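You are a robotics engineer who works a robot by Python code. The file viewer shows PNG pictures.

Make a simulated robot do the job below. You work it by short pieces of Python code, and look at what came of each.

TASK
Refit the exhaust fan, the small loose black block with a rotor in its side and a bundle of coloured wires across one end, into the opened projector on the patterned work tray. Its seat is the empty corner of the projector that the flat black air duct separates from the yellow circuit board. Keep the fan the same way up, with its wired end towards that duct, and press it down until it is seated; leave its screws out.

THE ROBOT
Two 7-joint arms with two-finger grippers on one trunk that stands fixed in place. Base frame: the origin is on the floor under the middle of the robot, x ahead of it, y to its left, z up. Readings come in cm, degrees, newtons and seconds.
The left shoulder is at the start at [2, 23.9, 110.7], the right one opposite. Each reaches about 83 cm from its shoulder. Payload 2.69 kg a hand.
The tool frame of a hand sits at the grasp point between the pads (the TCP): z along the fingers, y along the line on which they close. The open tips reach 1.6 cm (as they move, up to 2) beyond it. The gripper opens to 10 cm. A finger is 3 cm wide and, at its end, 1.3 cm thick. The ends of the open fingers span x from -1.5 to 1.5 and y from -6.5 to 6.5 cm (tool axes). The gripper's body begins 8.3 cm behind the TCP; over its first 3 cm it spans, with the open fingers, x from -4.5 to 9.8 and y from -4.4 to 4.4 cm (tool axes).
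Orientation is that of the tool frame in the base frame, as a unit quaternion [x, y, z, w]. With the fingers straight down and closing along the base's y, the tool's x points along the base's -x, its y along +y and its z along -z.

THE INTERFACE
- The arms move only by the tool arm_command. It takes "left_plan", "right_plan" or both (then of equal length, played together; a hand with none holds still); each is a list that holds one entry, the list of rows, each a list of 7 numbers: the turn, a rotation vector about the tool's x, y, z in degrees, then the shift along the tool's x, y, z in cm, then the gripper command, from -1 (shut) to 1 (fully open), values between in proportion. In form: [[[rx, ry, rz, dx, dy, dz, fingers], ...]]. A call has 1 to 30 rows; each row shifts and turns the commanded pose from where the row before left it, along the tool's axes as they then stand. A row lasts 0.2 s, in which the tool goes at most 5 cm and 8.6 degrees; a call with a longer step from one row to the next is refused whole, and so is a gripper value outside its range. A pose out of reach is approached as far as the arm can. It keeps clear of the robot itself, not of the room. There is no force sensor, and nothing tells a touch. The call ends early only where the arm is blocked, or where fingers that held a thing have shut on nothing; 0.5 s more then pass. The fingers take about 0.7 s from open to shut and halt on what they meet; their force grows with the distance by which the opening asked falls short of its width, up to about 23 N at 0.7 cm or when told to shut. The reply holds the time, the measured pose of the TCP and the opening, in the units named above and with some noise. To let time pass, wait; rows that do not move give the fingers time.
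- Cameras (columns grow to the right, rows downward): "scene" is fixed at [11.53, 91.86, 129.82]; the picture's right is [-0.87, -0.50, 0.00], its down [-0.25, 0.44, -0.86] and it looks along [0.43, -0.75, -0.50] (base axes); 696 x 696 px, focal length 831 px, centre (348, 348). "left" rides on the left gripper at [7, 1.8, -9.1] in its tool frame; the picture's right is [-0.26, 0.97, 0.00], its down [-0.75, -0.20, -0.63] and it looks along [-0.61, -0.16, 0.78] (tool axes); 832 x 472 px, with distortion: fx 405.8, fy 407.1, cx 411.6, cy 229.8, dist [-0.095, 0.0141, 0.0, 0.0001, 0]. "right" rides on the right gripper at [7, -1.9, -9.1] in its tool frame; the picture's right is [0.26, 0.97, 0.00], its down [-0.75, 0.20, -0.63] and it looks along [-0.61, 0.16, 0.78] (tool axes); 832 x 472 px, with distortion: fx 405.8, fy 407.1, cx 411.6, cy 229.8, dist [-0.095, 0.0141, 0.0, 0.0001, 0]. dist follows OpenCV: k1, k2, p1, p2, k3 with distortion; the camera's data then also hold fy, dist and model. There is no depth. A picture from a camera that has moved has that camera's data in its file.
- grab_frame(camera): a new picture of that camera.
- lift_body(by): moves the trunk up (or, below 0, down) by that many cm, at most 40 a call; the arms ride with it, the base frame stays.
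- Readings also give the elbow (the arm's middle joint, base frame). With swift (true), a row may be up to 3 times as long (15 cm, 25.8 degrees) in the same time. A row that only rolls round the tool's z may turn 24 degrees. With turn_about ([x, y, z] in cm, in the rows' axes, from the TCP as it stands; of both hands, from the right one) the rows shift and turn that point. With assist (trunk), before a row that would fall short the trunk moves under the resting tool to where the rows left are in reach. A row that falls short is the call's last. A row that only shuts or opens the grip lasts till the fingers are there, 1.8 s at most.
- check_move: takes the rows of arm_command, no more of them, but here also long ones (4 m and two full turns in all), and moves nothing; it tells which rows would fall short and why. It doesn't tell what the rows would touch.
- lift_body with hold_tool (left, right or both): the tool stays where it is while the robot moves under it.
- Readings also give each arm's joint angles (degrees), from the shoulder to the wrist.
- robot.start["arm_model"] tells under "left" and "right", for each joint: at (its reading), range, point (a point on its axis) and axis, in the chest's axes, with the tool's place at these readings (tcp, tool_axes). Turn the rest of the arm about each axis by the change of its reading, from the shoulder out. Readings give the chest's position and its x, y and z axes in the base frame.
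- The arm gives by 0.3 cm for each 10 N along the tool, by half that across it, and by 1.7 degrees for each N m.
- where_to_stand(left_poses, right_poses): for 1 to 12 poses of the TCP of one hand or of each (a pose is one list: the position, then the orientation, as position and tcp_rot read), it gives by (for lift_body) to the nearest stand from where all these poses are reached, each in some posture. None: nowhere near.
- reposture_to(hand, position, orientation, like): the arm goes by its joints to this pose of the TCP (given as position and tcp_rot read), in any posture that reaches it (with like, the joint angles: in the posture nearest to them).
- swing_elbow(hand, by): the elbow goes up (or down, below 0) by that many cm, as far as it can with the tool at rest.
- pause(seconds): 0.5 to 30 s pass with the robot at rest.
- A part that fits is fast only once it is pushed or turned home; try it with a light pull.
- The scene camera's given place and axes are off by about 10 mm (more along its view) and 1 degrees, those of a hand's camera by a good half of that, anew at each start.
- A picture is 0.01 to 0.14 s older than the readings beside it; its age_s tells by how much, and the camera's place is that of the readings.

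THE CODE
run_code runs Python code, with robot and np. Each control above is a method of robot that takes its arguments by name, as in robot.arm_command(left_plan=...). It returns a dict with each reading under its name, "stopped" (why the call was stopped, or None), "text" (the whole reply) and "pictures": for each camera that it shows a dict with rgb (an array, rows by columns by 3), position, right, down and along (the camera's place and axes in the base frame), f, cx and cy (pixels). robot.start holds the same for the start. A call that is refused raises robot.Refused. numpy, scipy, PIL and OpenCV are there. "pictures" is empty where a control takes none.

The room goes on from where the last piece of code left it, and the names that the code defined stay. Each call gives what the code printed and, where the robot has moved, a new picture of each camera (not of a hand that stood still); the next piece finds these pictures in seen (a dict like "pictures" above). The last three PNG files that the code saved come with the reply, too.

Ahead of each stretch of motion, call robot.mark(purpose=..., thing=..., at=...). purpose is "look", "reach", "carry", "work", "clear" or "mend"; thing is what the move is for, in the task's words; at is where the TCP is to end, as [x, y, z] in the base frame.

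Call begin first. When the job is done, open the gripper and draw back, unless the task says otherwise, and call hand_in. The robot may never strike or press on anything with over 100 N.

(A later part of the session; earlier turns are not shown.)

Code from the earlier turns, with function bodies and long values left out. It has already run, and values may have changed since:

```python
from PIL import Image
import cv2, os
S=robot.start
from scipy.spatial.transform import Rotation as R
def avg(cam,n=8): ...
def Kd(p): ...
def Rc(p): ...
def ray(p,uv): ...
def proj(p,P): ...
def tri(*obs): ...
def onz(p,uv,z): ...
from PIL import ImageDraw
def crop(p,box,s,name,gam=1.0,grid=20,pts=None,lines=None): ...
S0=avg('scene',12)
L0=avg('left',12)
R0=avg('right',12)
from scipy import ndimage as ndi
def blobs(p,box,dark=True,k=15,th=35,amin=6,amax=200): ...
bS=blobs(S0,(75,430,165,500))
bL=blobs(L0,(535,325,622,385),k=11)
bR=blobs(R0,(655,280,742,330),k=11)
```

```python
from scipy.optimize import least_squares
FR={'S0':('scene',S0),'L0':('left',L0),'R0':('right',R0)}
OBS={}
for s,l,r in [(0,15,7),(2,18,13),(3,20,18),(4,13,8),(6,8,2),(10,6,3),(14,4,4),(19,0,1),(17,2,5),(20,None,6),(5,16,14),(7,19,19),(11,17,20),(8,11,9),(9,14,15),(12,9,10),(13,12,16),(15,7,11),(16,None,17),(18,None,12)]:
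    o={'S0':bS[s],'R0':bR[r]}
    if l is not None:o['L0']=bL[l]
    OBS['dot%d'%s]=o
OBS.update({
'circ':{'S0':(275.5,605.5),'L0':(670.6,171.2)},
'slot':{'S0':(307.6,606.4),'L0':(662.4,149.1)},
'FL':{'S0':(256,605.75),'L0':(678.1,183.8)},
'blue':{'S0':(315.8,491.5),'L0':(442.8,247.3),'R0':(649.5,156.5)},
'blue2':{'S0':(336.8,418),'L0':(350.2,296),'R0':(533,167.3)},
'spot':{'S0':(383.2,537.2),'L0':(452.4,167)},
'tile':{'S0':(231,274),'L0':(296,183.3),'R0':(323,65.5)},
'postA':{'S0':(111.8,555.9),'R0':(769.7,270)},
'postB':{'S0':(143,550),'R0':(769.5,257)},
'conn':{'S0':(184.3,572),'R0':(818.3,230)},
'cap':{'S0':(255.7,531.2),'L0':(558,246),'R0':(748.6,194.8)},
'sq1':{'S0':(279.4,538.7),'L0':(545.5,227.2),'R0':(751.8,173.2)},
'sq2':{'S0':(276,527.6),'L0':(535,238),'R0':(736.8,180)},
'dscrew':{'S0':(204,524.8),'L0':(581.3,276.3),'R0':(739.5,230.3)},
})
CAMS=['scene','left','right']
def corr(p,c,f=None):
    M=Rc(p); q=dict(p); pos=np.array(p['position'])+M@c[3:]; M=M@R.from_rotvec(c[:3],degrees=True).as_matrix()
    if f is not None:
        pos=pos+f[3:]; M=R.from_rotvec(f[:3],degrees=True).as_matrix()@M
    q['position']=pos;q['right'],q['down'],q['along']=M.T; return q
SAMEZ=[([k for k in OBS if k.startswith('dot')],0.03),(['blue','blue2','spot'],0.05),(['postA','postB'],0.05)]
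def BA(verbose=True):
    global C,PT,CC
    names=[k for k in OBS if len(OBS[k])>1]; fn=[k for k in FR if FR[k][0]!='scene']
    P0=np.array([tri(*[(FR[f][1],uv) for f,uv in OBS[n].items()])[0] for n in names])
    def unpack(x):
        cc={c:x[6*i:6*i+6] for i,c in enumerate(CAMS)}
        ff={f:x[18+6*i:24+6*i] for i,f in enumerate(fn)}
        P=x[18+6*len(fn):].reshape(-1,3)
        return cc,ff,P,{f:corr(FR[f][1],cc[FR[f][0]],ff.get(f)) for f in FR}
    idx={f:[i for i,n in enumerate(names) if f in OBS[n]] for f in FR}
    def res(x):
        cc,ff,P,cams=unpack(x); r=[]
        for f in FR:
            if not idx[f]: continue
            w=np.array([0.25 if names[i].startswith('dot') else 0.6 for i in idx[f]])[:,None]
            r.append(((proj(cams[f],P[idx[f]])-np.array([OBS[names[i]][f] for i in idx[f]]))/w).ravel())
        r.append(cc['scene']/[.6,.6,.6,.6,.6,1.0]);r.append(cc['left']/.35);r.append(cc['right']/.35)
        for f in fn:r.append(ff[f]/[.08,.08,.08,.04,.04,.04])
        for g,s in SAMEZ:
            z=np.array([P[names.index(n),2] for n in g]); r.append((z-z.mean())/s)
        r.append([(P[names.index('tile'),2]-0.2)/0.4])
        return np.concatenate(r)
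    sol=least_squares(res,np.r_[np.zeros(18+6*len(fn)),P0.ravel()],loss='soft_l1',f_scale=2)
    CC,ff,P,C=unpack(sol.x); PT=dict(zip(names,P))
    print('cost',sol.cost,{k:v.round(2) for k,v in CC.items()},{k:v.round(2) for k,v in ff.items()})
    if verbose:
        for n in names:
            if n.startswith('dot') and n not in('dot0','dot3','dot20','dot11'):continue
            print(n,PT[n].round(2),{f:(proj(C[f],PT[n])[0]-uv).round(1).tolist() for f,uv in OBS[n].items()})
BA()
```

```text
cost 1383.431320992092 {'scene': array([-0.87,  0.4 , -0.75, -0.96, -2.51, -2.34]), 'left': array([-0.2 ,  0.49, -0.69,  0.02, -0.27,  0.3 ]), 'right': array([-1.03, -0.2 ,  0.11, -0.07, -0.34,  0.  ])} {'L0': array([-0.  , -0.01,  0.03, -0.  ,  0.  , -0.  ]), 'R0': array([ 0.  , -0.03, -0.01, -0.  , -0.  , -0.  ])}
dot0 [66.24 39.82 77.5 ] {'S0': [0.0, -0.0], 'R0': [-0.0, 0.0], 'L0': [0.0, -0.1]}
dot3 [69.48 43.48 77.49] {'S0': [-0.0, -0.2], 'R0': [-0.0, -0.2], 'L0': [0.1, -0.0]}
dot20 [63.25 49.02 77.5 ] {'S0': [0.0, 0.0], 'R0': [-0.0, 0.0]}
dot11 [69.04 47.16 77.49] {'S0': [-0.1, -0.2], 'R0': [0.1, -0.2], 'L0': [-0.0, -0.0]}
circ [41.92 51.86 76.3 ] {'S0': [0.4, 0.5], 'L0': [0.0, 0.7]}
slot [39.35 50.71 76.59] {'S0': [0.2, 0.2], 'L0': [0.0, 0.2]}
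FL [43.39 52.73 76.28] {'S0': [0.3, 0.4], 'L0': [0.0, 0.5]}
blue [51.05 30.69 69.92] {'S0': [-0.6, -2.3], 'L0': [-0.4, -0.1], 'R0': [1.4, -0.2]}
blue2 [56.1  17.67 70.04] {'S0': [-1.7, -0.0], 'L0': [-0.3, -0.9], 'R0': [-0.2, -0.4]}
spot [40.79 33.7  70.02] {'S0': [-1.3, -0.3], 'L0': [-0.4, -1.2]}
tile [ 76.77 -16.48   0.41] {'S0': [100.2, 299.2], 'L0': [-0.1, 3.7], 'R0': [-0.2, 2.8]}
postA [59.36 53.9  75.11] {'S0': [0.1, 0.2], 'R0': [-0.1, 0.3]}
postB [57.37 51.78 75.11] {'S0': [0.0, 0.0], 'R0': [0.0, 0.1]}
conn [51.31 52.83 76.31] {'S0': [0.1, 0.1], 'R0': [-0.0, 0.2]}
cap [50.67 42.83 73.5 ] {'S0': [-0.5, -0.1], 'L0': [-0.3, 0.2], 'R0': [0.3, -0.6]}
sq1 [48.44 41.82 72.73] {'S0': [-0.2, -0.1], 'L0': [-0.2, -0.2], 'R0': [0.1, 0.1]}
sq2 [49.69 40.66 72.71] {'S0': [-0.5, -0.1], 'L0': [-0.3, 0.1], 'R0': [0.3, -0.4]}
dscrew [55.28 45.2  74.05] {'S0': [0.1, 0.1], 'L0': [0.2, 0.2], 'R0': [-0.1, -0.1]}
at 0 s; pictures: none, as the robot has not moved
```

```python
del OBS['tile']['S0']
def bluec(p,uv,r=9):
    u,v=int(uv[0]),int(uv[1]); a=p['rgb'][v-r:v+r+1,u-r:u+r+1].astype(float)
    d=a[...,2]-a[...,0]; d=d-np.median(d); d[d<0.3*d.max()]=0
    lab,n=ndi.label(d>0); d*=lab==lab[r,r]
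    cy,cx=ndi.center_of_mass(d); return (u-r+cx,v-r+cy)
for n in ['blue','blue2']:
    for f in OBS[n]: OBS[n][f]=bluec(FR[f][1],OBS[n][f])
    print(OBS[n])
BA()
def ortho(p,z,c,ang,w,h,s=60,name=None,gam=0.6):
    # plan view at height z; image right = direction ang, up = ang+90
    e1=np.array([np.cos(np.radians(ang)),np.sin(np.radians(ang)),0]);e2=np.array([-e1[1],e1[0],0])
    a,b=np.meshgrid((np.arange(int(w*s))+.5)/s-w/2,h/2-(np.arange(int(h*s))+.5)/s)
    P=np.array([c[0],c[1],z])+a[...,None]*e1+b[...,None]*e2
    K,d=Kd(p);Q=(P-p['position'])@Rc(p);x=Q[...,0]/Q[...,2];y=Q[...,1]/Q[...,2];r2=x*x+y*y
    k=1+d[0]*r2+d[1]*r2*r2
    xd=x*k+2*d[2]*x*y+d[3]*(r2+2*x*x);yd=y*k+d[2]*(r2+2*y*y)+2*d[3]*x*y
    im=cv2.remap(p['rgb'],(K[0,0]*xd+K[0,2]).astype('f'),(K[1,1]*yd+K[1,2]).astype('f'),cv2.INTER_CUBIC)
    im=Image.fromarray(((im/255.)**gam*255).astype(np.uint8));dr=ImageDraw.Draw(im)
    for i in range(-int(w/2),int(w/2)+1):
        for j in range(-int(h/2),int(h/2)+1):
            X,Y=(i+w/2)*s,(h/2-j)*s; dr.line([X-2,Y,X+2,Y],fill=(255,0,0));dr.line([X,Y-2,X,Y+2],fill=(255,0,0))
        dr.text(((i+w/2)*s,2),str(i),fill=(255,0,0))
    for j in range(-int(h/2),int(h/2)+1): dr.text((2,(h/2-j)*s),str(j),fill=(255,0,0))
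    if name: im.save(name)
    return im
ortho(C['S0'],75.6,(55,54),46,22,16,55,'a.png')
ortho(C['S0'],76.3,(40,53),46,14,10,70,'b.png')
ortho(C['L0'],76.3,(40,53),46,14,10,70,'c.png')
```

```text
{'S0': (np.float64(316.35536398467434), np.float64(491.6580459770115)), 'L0': (np.float64(442.6027397260274), np.float64(246.50780503345015)), 'R0': (np.float64(649.8808850012863), np.float64(156.03884744018524))}
{'S0': (np.float64(336.3329007138222), np.float64(418.04347826086956)), 'L0': (np.float64(350.1585092052088), np.float64(296.0907049842838)), 'R0': (np.float64(533.1208963001563), np.float64(167.6362688900469))}
cost 13.468496759688982 {'scene': array([-0.  ,  0.16, -0.07, -0.1 , -0.93, -0.17]), 'left': array([-0.07,  0.02, -0.34,  0.14, -0.31,  0.28]), 'right': array([-0.26, -0.05,  0.08, -0.05,  0.02, -0.14])} {'L0': array([-0.01, -0.  ,  0.01, -0.  ,  0.  , -0.01]), 'R0': array([ 0.  , -0.01, -0.  , -0.  , -0.  ,  0.  ])}
dot0 [65.46 39.34 77.82] {'S0': [0.0, 0.0], 'R0': [0.0, -0.0], 'L0': [0.0, 0.1]}
dot3 [68.63 42.89 77.82] {'S0': [0.1, 0.0], 'R0': [-0.0, -0.0], 'L0': [0.1, 0.1]}
dot20 [62.48 48.4  77.83] {'S0': [-0.1, -0.0], 'R0': [-0.0, -0.2]}
dot11 [68.17 46.51 77.83] {'S0': [-0.1, -0.0], 'R0': [0.1, -0.0], 'L0': [-0.1, -0.0]}
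circ [41.62 51.45 76.63] {'S0': [0.1, 0.1], 'L0': [0.0, 0.1]}
slot [39.12 50.36 76.88] {'S0': [-0.2, -0.2], 'L0': [-0.0, -0.2]}
FL [43.06 52.27 76.62] {'S0': [-0.1, -0.1], 'L0': [-0.0, -0.1]}
blue [50.54 30.53 70.19] {'S0': [0.3, -0.9], 'L0': [0.2, 0.3], 'R0': [0.6, 0.1]}
blue2 [55.62 17.57 70.33] {'S0': [-0.1, 0.6], 'L0': [0.4, -0.0], 'R0': [-0.7, -0.4]}
spot [40.6  33.55 70.29] {'S0': [-0.2, 0.2], 'L0': [-0.3, -0.1]}
tile [ 74.72 -16.58   0.24] {'L0': [0.1, -0.0], 'R0': [-0.1, -0.0]}
postA [58.63 53.22 75.52] {'S0': [0.2, 0.2], 'R0': [-0.1, 0.3]}
postB [56.69 51.18 75.51] {'S0': [0.1, 0.0], 'R0': [0.0, 0.1]}
conn [50.73 52.31 76.69] {'S0': [-0.0, -0.0], 'R0': [0.0, -0.0]}
cap [50.17 42.49 73.89] {'S0': [-0.1, 0.0], 'L0': [0.0, 0.1], 'R0': [0.0, -0.2]}
sq1 [47.99 41.52 73.13] {'S0': [0.5, 0.1], 'L0': [0.2, -0.2], 'R0': [-0.2, 0.6]}
sq2 [49.22 40.37 73.1 ] {'S0': [0.1, 0.1], 'L0': [-0.0, 0.1], 'R0': [0.0, 0.0]}
dscrew [54.69 44.76 74.45] {'S0': [0.3, 0.1], 'L0': [0.3, 0.2], 'R0': [-0.3, 0.1]}
at 0 s; pictures: a.png, b.png, c.png
```

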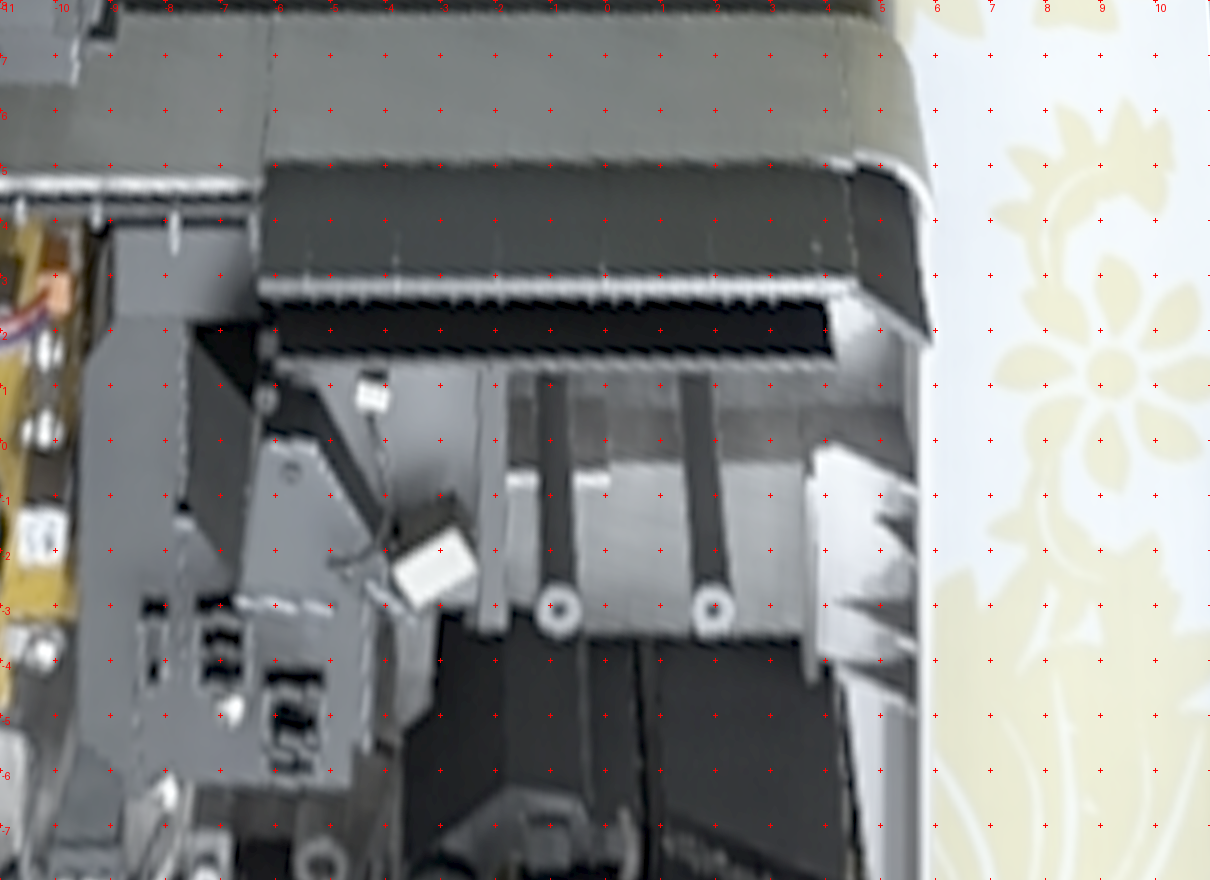

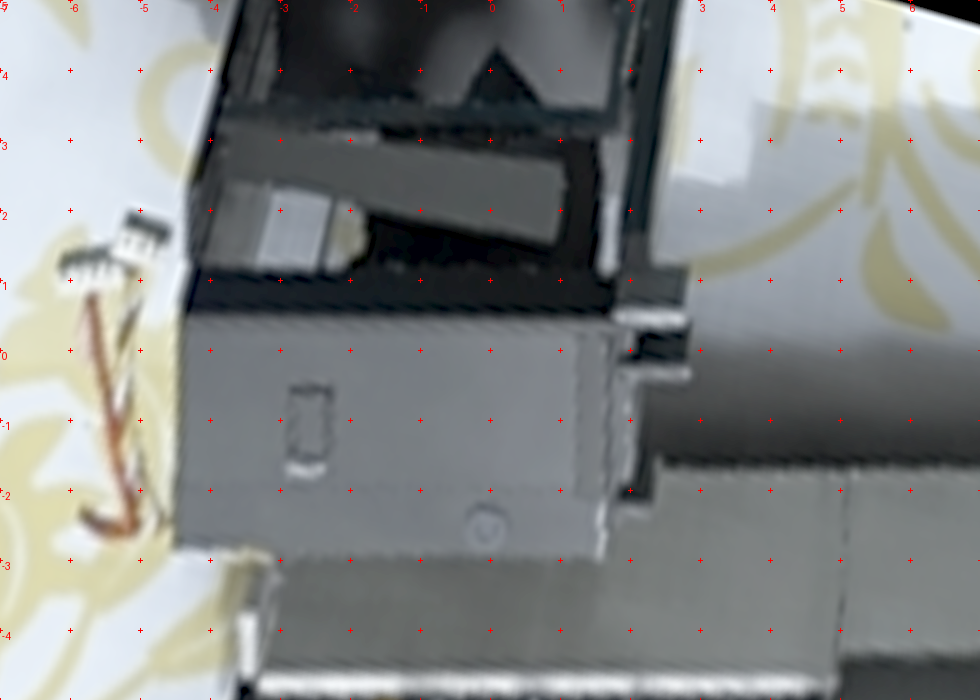

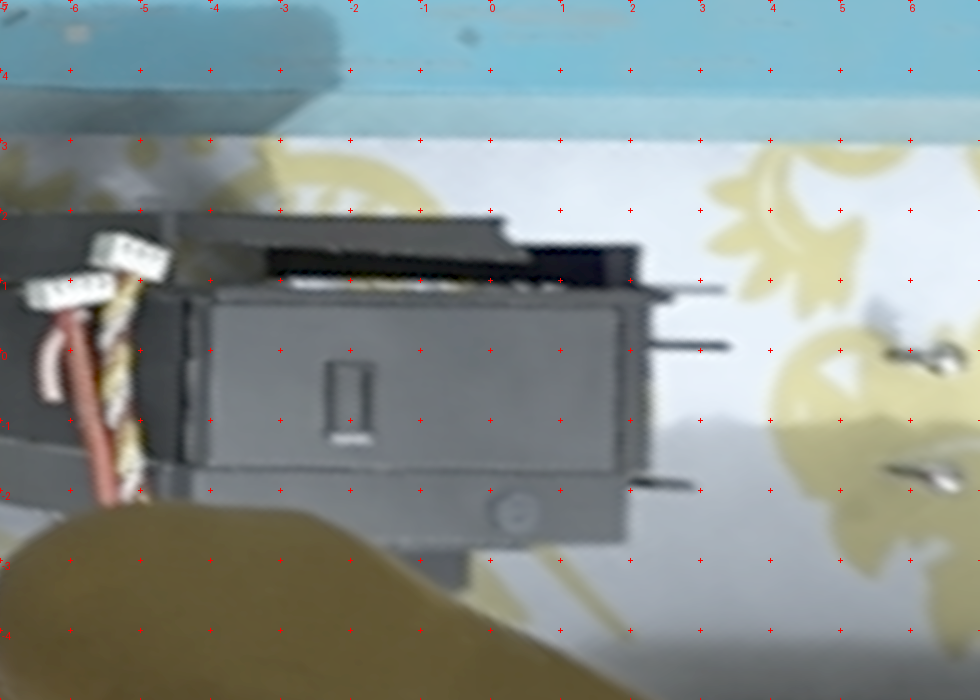

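```python
from scipy.spatial.transform import Slerp
last=dict(robot.start)
def pose(r=None):
    r=r or last
    return np.array(r['left_position'],float),R.from_quat(r['left_tcp_rot'])
def Rdown(yaw): return R.from_euler('z',yaw,degrees=True)*R.from_quat([0,1,0,0])
def rows_from(p0,r0,poses,grips):
    rows=[];p,r=p0,r0
    for (pn,rn),g in zip(poses,grips):
        rows.append([*map(float,(r.inv()*rn).as_rotvec(degrees=True)),*map(float,r.inv().apply(pn-p)),float(g)]);p,r=pn,rn
    return rows
def path(ctrl,r1,n,g0,g1,start=None):
    p0,r0=start or pose(); pts=np.array([p0]+[np.array(c,float) for c in ctrl])
    t=np.arange(1,n+1)/n; s=0.5*(t*t*(3-2*t))+0.5*t
    def bez(s):
        q=pts.copy()
        while len(q)>1:q=q[:-1]*(1-s)+q[1:]*s
        return q[0]
    sl=Slerp([0,1],R.concatenate([r0,r1]))
    return rows_from(p0,r0,[(bez(x),sl(min(x,1))) for x in s],g0+(g1-g0)*s)
def go(rows,**k):
    global last
    last=robot.arm_command(left_plan=[rows],**k)
    print('stopped',last['stopped'],'t',last['time'],'pos',last['left_position'],'eul',(R.from_quat(last['left_tcp_rot'])*R.from_quat([0,1,0,0]).inv()).as_euler('ZYX',degrees=True).round(2),'open',last['left_opening'],'j',last['left_joint angles'],'chest',last['chest position'])
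    return last
q=Rdown(46).as_quat().tolist()
print(robot.where_to_stand(left_poses=[[39.8,51.6,86]+q,[39.8,51.6,77]+q,[56,54,86]+q,[56,54,77]+q])['text'])
rows=path([[35,45,94],[39.8,51.6,86]],Rdown(46),9,1,1)
print(np.round(rows,1))
ex=rows_from(np.array([39.8,51.6,86]),Rdown(46),[(np.array(p),Rdown(46)) for p in [[39.8,51.6,77],[39.8,51.6,86],[56,54,86],[56,54,77]]],[1]*4)
print(robot.check_move(left_plan=[rows+ex])['text'])
```

```text
by: None
[[ 0.  -0.1 -3.3 -1.1  1.7  0.4  1. ]
 [ 0.  -0.1 -4.7 -1.6  2.2  0.6  1. ]
 [ 0.  -0.1 -5.6 -2.1  2.4  0.9  1. ]
 [ 0.  -0.1 -6.2 -2.4  2.2  1.2  1. ]
 [ 0.  -0.1 -6.4 -2.5  1.8  1.4  1. ]
 [ 0.  -0.1 -6.2 -2.4  1.4  1.6  1. ]
 [ 0.  -0.1 -5.6 -2.2  0.9  1.6  1. ]
 [ 0.  -0.1 -4.7 -1.7  0.5  1.5  1. ]
 [ 0.  -0.1 -3.3 -1.2  0.2  1.1  1. ]]
left hand would fall short: row 13 (row 13: the arm is stretched; short by 4.6 cm and 0.0 degrees; the last pose is in reach with the trunk moved by -5.0 cm; with assist the robot looks for a place from which the rows are in reach)
at 0 s; pictures: scene
```

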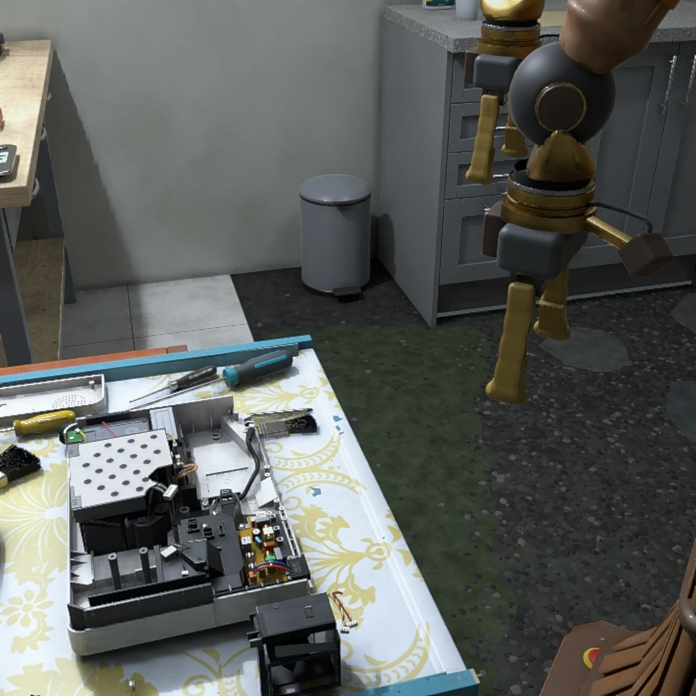

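```python
AM=robot.start['arm_model']['left']
def fk(qj):
    pts=np.array(AM['point'],float);ax=np.array(AM['axis'],float);T=np.eye(4);out=[]
    for i in range(7):
        out.append(T[:3,:3]@pts[i]+T[:3,3])
        M=R.from_rotvec(ax[i]/np.linalg.norm(ax[i])*np.radians(qj[i]-AM['at'][i])).as_matrix()
        A=np.eye(4);A[:3,:3]=M;A[:3,3]=pts[i]-M@pts[i];T=T@A
    return np.array(out),T[:3,:3]@np.array(AM['tcp'])+T[:3,3],T[:3,:3]@np.array(AM['tool_axes']).T
for e in [2,10,20,30,40,50,60,70]:
    qj=list(AM['at']);qj[3]=e;o,_,_=fk(qj);print(e,np.linalg.norm(o[5]-o[1]).round(2))
def Rt(yaw,tilt): return R.from_euler('z',yaw,degrees=True)*R.from_euler('y',-tilt,degrees=True)*R.from_quat([0,1,0,0])
print(Rt(46,10).apply([0,0,1]))
for t in [0,4,8,12]:
    q=Rt(46,t).as_quat().tolist()
    print(t,robot.where_to_stand(left_poses=[[39.8,51.6,86]+q,[39.8,51.6,77]+q,[56,54,85]+q,[56,54,77]+q])['text'],robot.where_to_stand(left_poses=[[56,54,85]+q])['text'],robot.where_to_stand(left_poses=[[56,54,77]+q])['text'])
    rows=path([[35,45,94],[39.8,51.6,86]],Rt(46,t),9,1,1)
    ex=rows_from(np.array([39.8,51.6,86]),Rt(46,t),[(np.array(p),Rt(46,t)) for p in [[39.8,51.6,77],[39.8,51.6,86],[56.5,54.5,86],[56.5,54.5,76.5]]],[1]*4)
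    print(robot.check_move(left_plan=[rows+ex])['text'])
```

```text
2 62.1
10 62.28
20 62.09
30 61.42
40 60.29
50 58.7
60 56.66
70 54.2
[ 0.12062616  0.12491205 -0.98480775]
0 by: None by: None by: None
left hand would fall short: row 12, 13 (row 12: the arm is stretched; short by 0.6 cm and 0.0 degrees; the last pose is in reach with the trunk moved by -10.0 cm; with assist the robot looks for a place from which the rows are in reach)
4 by: None by: None by: None
left hand would fall short: row 13 (row 13: the arm is stretched; short by 0.8 cm and 0.0 degrees; another posture of the arm reaches the last pose; with assist the robot looks for a place from which the rows are in reach)
8 by: None by: None by: None
every row is in reach
12 by: -10.0 by: 0.0 by: -10.0
every row is in reach
at 0 s; pictures: scene
```

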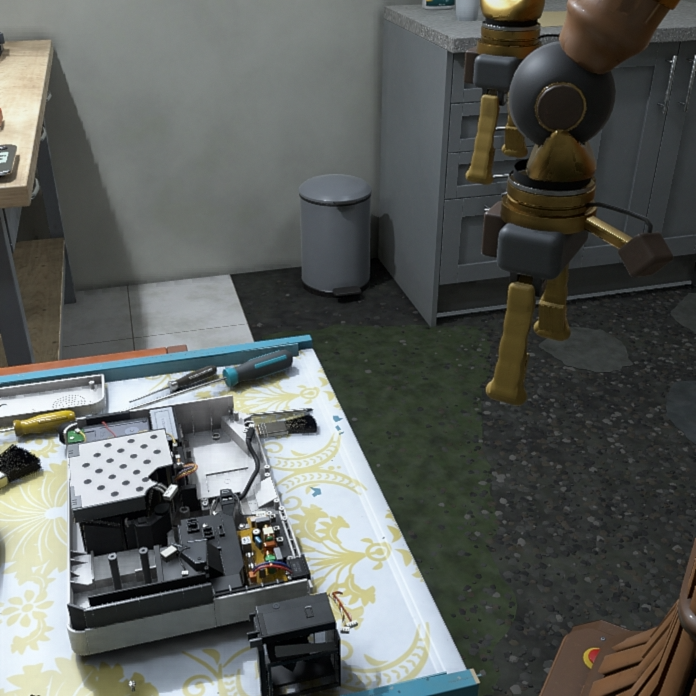

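```python
def boxlines(lo,hi):
    c=[[x,y,z] for x in(lo[0],hi[0]) for y in(lo[1],hi[1]) for z in(lo[2],hi[2])]
    return [np.array([c[i],c[j]],float) for i in range(8) for j in range(i+1,8) if bin(i^j).count('1')==1]
def fingerlines(p,r,op):
    return [r.apply(L)+p for s in(1,-1) for L in boxlines([-1.5,s*op/2,-1.6],[1.5,s*(op/2+1.3),1.6])]
p,r=pose()
crop(C['S0'],(470,250,590,420),6,'a.png',0.7,lines=[proj(C['S0'],L) for L in fingerlines(p,r,10)])
crop(C['L0'],(140,80,740,420),2.2,'b.png',0.6,lines=[proj(C['L0'],L) for L in fingerlines(p,r,10)])
crop(C['S0'],(450,80,550,200),8,'c.png',0.7,lines=[proj(C['S0'],L) for L in fingerlines(np.array(S['right_position']),R.from_quat(S['right_tcp_rot']),10)])
```

```text
at 0 s; pictures: a.png, b.png, c.png
```

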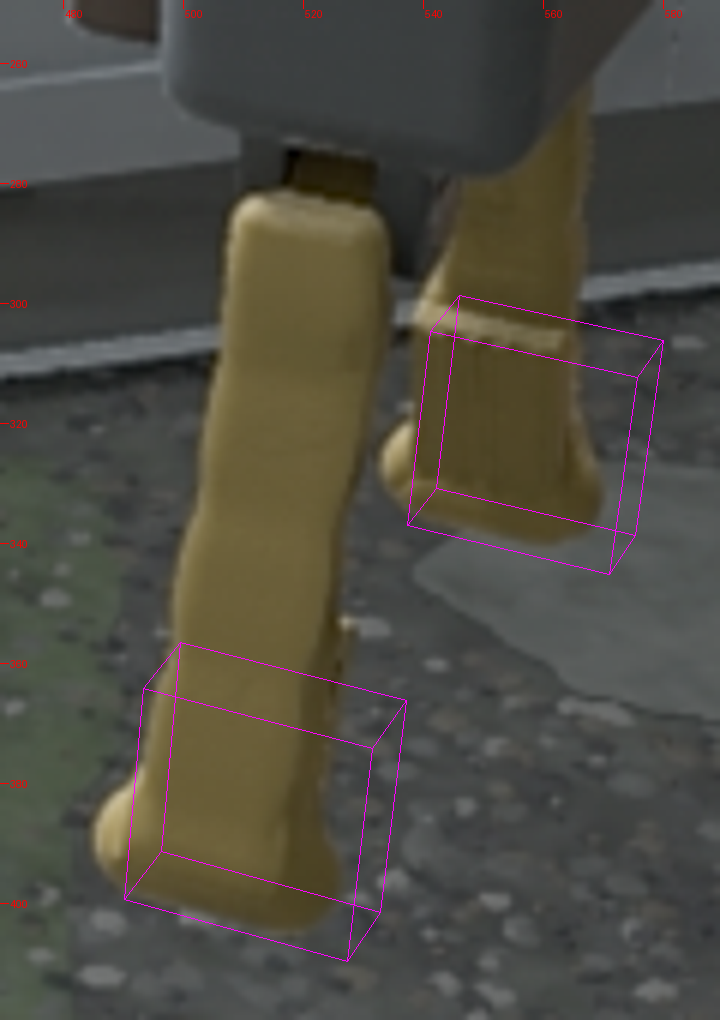

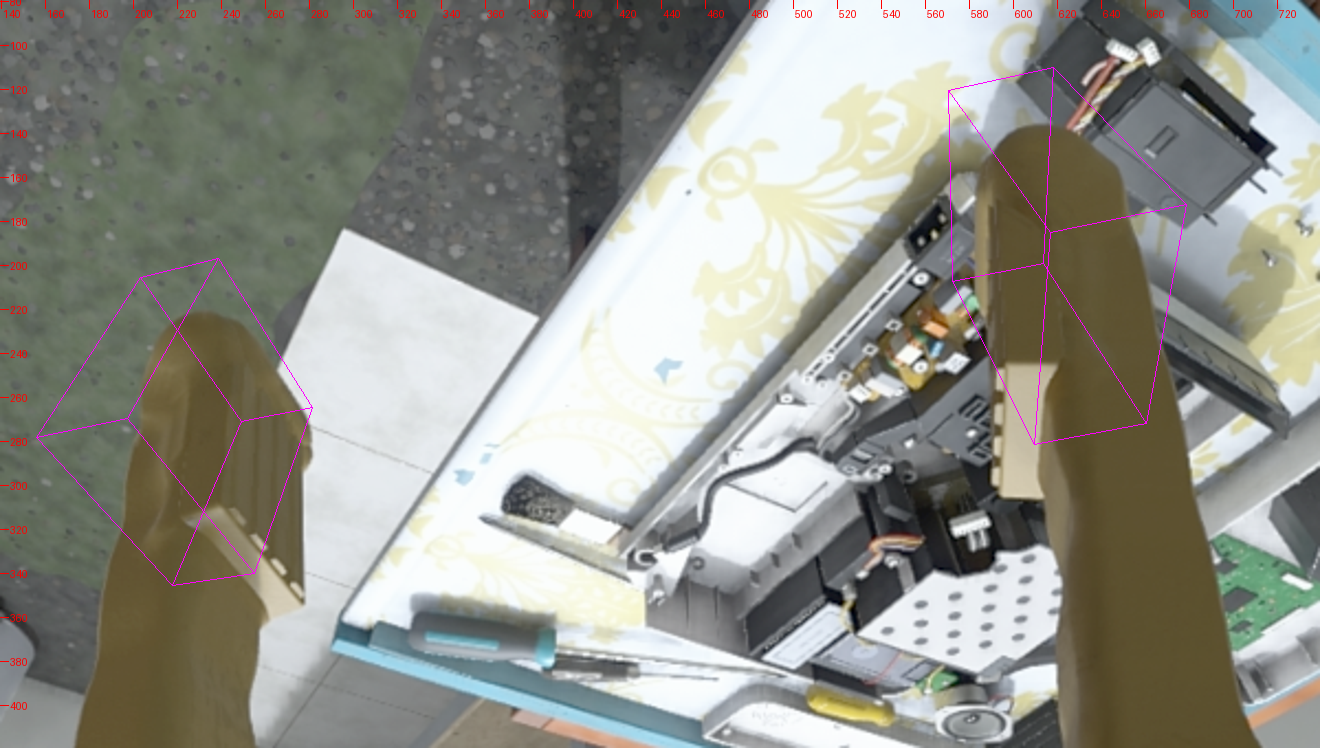

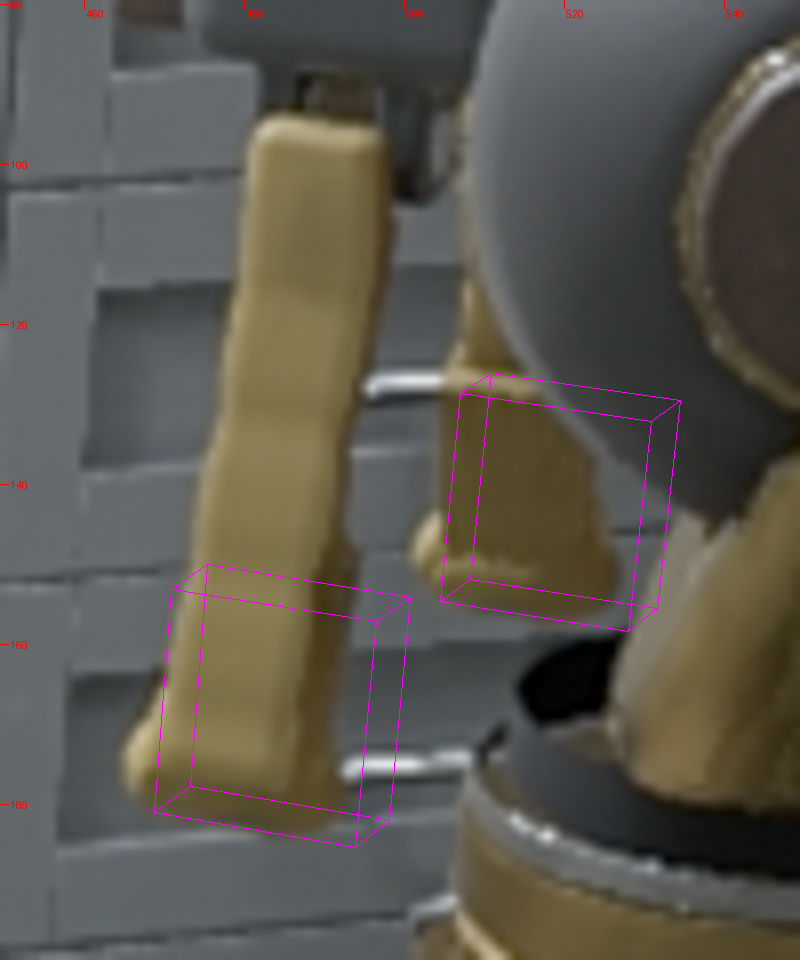

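```python
robot.mark(purpose="reach",thing="exhaust fan",at=[39.8,51.6,77.2])
rows=path([[39.8,51.6,94.5]],Rt(46,6),9,1,1)
go(rows)
L1=avg('left',10);S1=avg('scene',10);P1=pose()
crop(L1,(250,60,550,300),4,'a.png',0.6)
```

```text
stopped None t 3.1 pos [39.6, 51.54, 94.55] eul [46.09 -6.16  0.12] open 10.01 j [149.0, 17.2, -34.6, 102.9, 7.5, -35.8, 2.7] chest [1.86, 0.1, 110.7]
at 3 s; pictures: scene, left, a.png
```

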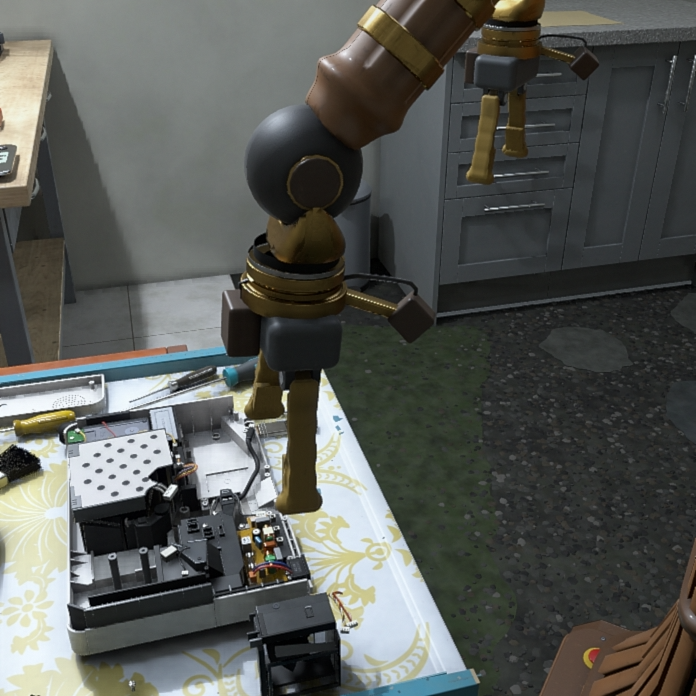

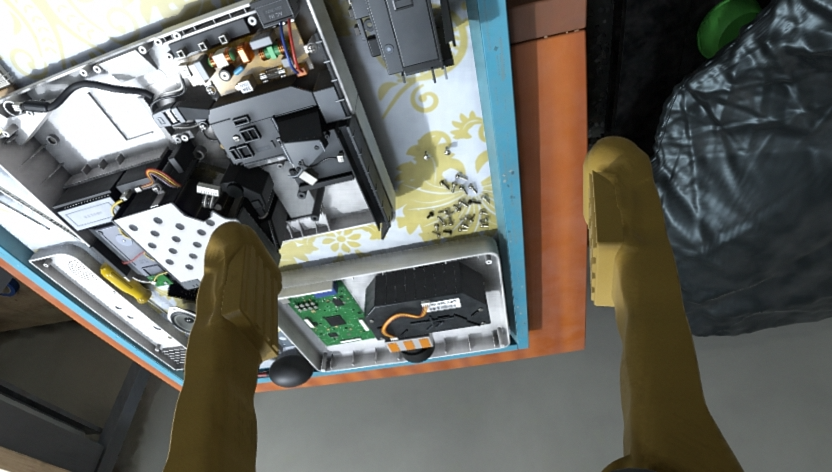

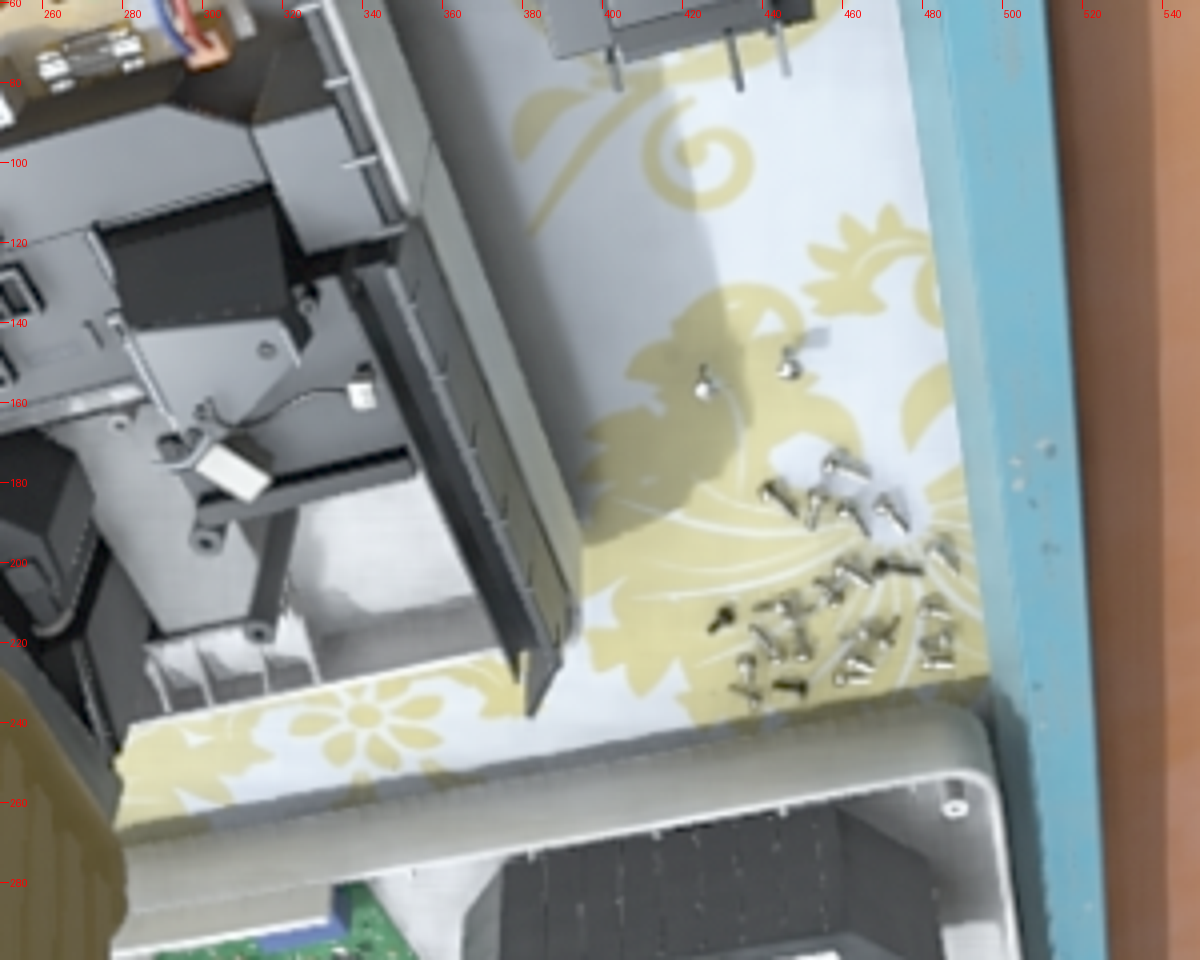

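```python
c1=corr(L1,CC['left'])
names=list(PT); pr=proj(c1,[PT[n] for n in names])
b1=blobs(L1,(115,205,215,290),k=13)
FR['L1']=('left',L1)
off=[]
for n,q in zip(names,pr):
    if n.startswith('dot'):
        d=np.linalg.norm(np.array(b1)-q,axis=1);i=d.argmin()
        print(n,q.round(1),(np.array(b1[i])-q).round(1))
    else: print(n,q.round(1))
crop(L1,(330,0,480,100),8,'a.png',0.6,grid=10,pts=pr)
crop(L1,(260,110,410,250),8,'b.png',0.6,grid=10)
crop(L1,(110,0,320,290),4.2,'c.png',0.8,grid=10,pts=pr)
```

```text
dot0 [132.4 226.9] [0.5 0.5]
dot2 [151.1 244.7] [0.6 0.5]
dot3 [168.6 261.1] [0.6 0.4]
dot4 [153.9 232.6] [0.6 0.6]
dot6 [156.8 219.7] [0.6 0.5]
dot10 [178.7 225.7] [0.8 0.5]
dot14 [200.4 231.6] [0.6 0.5]
dot19 [226.8 224.5] [-25.9   7.6]
dot17 [221.5 237.2] [-20.6  -5.1]
dot20 [242.3 242.8] [-41.3 -10.7]
dot5 [171.7 250.1] [0.7 0.5]
dot7 [188.3 266.1] [0.6 0.6]
dot11 [207.7 271. ] [-12.7   8.5]
dot8 [175.1 238.4] [0.5 0.4]
dot9 [192.1 255.3] [0.6 0.5]
dot12 [196.  243.9] [0.7 0.5]
dot13 [212.  260.5] [-19.3  -4.7]
dot15 [216.6 249.3] [-19.9  -4.9]
dot16 [231.6 265.4] [-36.6  14.2]
dot18 [236.8 254.5] [-40.  -10.1]
circ [387.   48.8]
slot [391.8   4.7]
FL [387.2  73.9]
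blue [ 81.7 -15.2]
blue2 [-110.8  -37.2]
spot [ 145.  -142.3]
tile [  31.8 -106.1]
postA [312.8 217.5]
postB [299.2 194.5]
conn [338.4 158.2]
cap [223.8  75.2]
sq1 [221.9  38.8]
sq2 [202.  46.]
dscrew [235.2 138.5]
at 3 s; pictures: a.png, b.png, c.png
```

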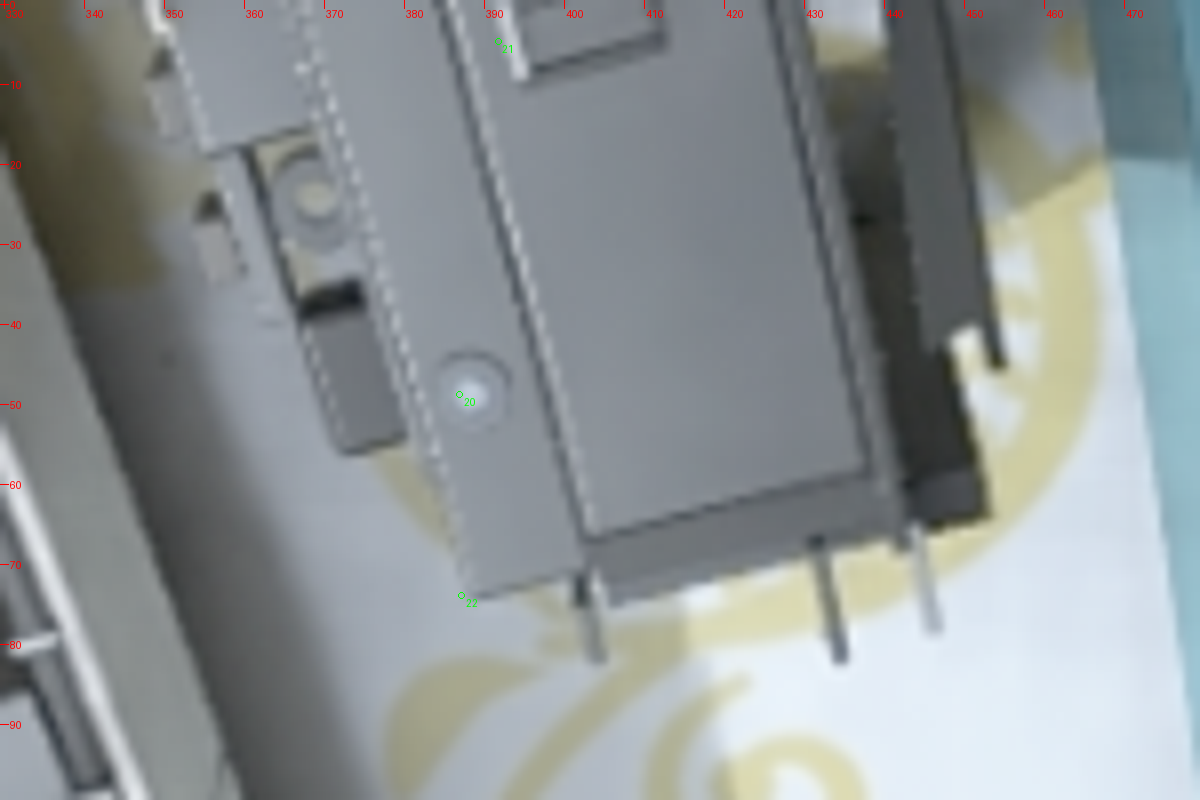

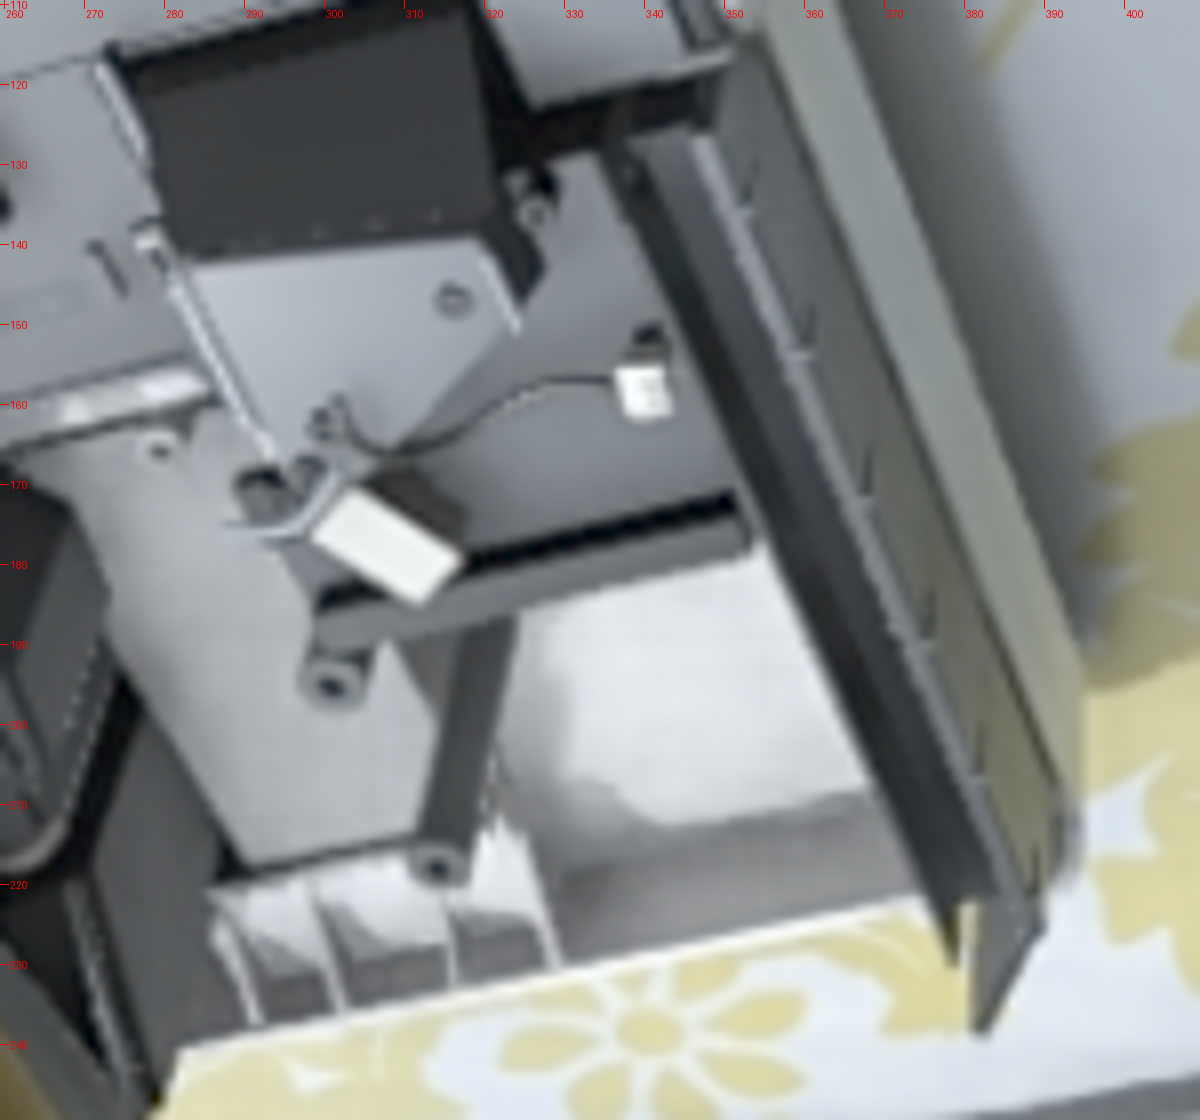

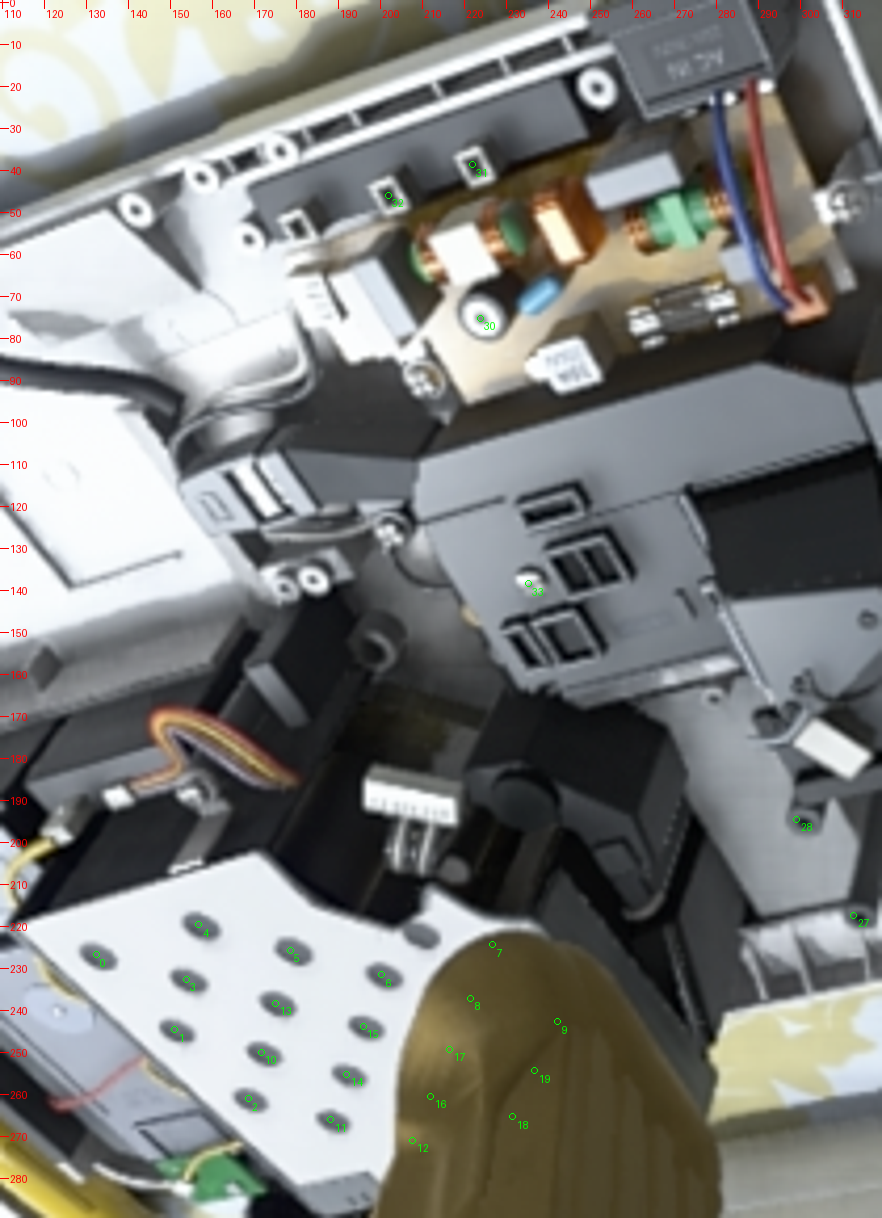

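```python
for n,q in zip(names,pr):
    if n.startswith('dot'):
        d=np.linalg.norm(np.array(b1)-q,axis=1)
        if d.min()<2: OBS[n]['L1']=b1[d.argmin()]
def px(box,s,x,y): return (box[0]+x/s-.5,box[1]+y/s-.5)
A=lambda x,y:px((330,0),8,x,y);B=lambda x,y:px((260,110),8,x,y);Cc=lambda x,y:px((110,0),4.2,x,y)
for n,q in {'circ':A(471,392),'FL':A(470,600),'postA':B(438,866),'postB':B(332,685),'conn':B(644,392),'cap':Cc(483,318),'sq1':Cc(475,166),'sq2':Cc(391,196),'dscrew':Cc(531,583)}.items(): OBS[n]['L1']=q
sa=lambda x,y:px((55,490),5.5,x,y); sb=lambda x,y:px((230,570),8,x,y); lc=lambda x,y:px((580,55),7,x,y); ra=lambda x,y:px((700,120),6.5,x,y)
OBS['dhole']={'S0':sa(795,377),'L1':B(453,299),'R0':ra(714,696)}
OBS['wc']={'S0':sa(68,628),'L1':B(982,1038),'R0':ra(730,1008)}
OBS['fin1']={'S0':sb(155,570),'L0':lc(1000,735),'L1':A(936,633)}
OBS['fin2']={'S0':sb(135,510),'L0':lc(948,788),'L1':A(842,663)}
OBS['fin3']={'S0':sb(153,355),'L0':lc(792,890),'L1':A(599,663)}
BA()
robot.mark(purpose="reach",thing="exhaust fan",at=[39.8,51.6,77.2])
last=robot.lift_body(by=-10);print(last['text'])
L2=avg('left',10);S2=avg('scene',10);R2=avg('right',10);P2=pose()
crop(L2,(300,0,520,190),5.5,'a.png',0.6,grid=10)
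```

```text
cost 17.382199455085455 {'scene': array([ 0.  ,  0.12, -0.08,  0.05, -0.95, -0.23]), 'left': array([-0.11,  0.09, -0.33,  0.04, -0.39,  0.24]), 'right': array([-0.32, -0.01,  0.08, -0.06, -0.06, -0.19])} {'L0': array([-0.01, -0.  ,  0.03, -0.  ,  0.  ,  0.  ]), 'R0': array([ 0.01, -0.01, -0.  , -0.  , -0.  ,  0.  ]), 'L1': array([ 0.  ,  0.01, -0.01,  0.  , -0.  , -0.01])}
dot0 [65.37 39.33 77.87] {'S0': [0.0, 0.0], 'R0': [0.0, 0.0], 'L0': [0.0, 0.1], 'L1': [0.0, -0.0]}
dot3 [68.54 42.89 77.87] {'S0': [0.1, 0.1], 'R0': [-0.0, -0.0], 'L0': [0.0, 0.1], 'L1': [0.0, 0.1]}
dot20 [62.38 48.39 77.88] {'S0': [-0.1, -0.1], 'R0': [-0.0, -0.2]}
dot11 [68.08 46.5  77.88] {'S0': [-0.1, -0.0], 'R0': [0.1, -0.0], 'L0': [-0.1, -0.1]}
circ [41.52 51.41 76.66] {'S0': [0.1, 0.1], 'L0': [-0.0, 0.1], 'L1': [0.0, 0.1]}
slot [39.02 50.33 76.92] {'S0': [-0.1, -0.1], 'L0': [-0.0, -0.2]}
FL [42.99 52.25 76.65] {'S0': [-0.4, -0.2], 'L0': [-0.0, 0.1], 'L1': [0.2, -0.3]}
blue [50.45 30.52 70.23] {'S0': [0.3, -0.9], 'L0': [0.2, 0.4], 'R0': [0.7, 0.1]}
blue2 [55.54 17.56 70.38] {'S0': [-0.1, 0.7], 'L0': [0.4, -0.0], 'R0': [-0.7, -0.4]}
spot [40.51 33.52 70.33] {'S0': [-0.2, 0.3], 'L0': [-0.3, -0.1]}
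tile [ 74.74 -16.51   0.26] {'L0': [0.1, -0.1], 'R0': [-0.1, 0.1]}
postA [58.52 53.23 75.57] {'S0': [0.1, 0.4], 'R0': [0.1, 0.3], 'L1': [-0.3, 0.0]}
postB [56.59 51.21 75.57] {'S0': [-0.2, 0.2], 'R0': [0.4, 0.2], 'L1': [-0.4, -0.2]}
conn [50.63 52.31 76.74] {'S0': [-0.1, 0.1], 'R0': [0.2, -0.0], 'L1': [-0.2, -0.0]}
cap [50.08 42.46 73.93] {'S0': [-0.0, -0.0], 'L0': [-0.0, 0.2], 'R0': [0.0, -0.3], 'L1': [0.0, 0.0]}
sq1 [47.91 41.5  73.17] {'S0': [0.4, 0.0], 'L0': [0.2, -0.0], 'R0': [-0.3, 0.6], 'L1': [0.1, -0.2]}
sq2 [49.13 40.35 73.14] {'S0': [0.0, 0.1], 'L0': [0.0, 0.3], 'R0': [-0.0, 0.0], 'L1': [0.0, -0.1]}
dscrew [54.59 44.73 74.49] {'S0': [0.5, 0.1], 'L0': [0.2, 0.1], 'R0': [-0.3, -0.0], 'L1': [0.0, 0.3]}
dhole [50.49 50.36 76.85] {'S0': [0.2, -0.2], 'L1': [0.2, 0.2], 'R0': [-0.2, -0.2]}
wc [57.39 59.7  76.09] {'S0': [0.3, 0.1], 'L1': [0.2, 0.0], 'R0': [-0.2, 0.5]}
fin1 [41.24 55.64 76.81] {'S0': [0.1, -0.0], 'L0': [0.1, -0.2], 'L1': [-0.2, 0.1]}
fin2 [41.85 55.12 76.81] {'S0': [0.1, -0.0], 'L0': [0.0, -0.2], 'L1': [-0.1, 0.1]}
fin3 [42.88 53.39 76.83] {'S0': [-0.0, -0.1], 'L0': [0.0, -0.3], 'L1': [-0.1, 0.1]}
time: 4.8
left_position: [39.43, 51.69, 84.65]
left_tcp_rot: [-0.391, 0.919, 0.022, 0.049]
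left_opening: 10.01
left_joint angles: [149.2, 17.2, -34.5, 102.7, 7.2, -36.1, 3.1]
left_elbow: [19.4, 34.87, 125.64]
right_position: [43.02, -0.02, 91.73]
right_tcp_rot: [0.001, 1.0, -0.001, -0.001]
right_opening: 10.0
right_joint angles: [118.9, 12.1, 75.4, 91.8, 117.3, 81.9, -105.7]
right_elbow: [30.49, -28.0, 115.49]
trunk travel left (down, up): [-23.4, 45.6]
chest position: [1.68, -0.08, 100.72]
chest axes: [[0.9999, 0.0002, -0.0171], [-0.0002, 1.0, 0.0001], [0.0171, -0.0001, 0.9999]]
at 5 s; pictures: scene, right, left, a.png
```

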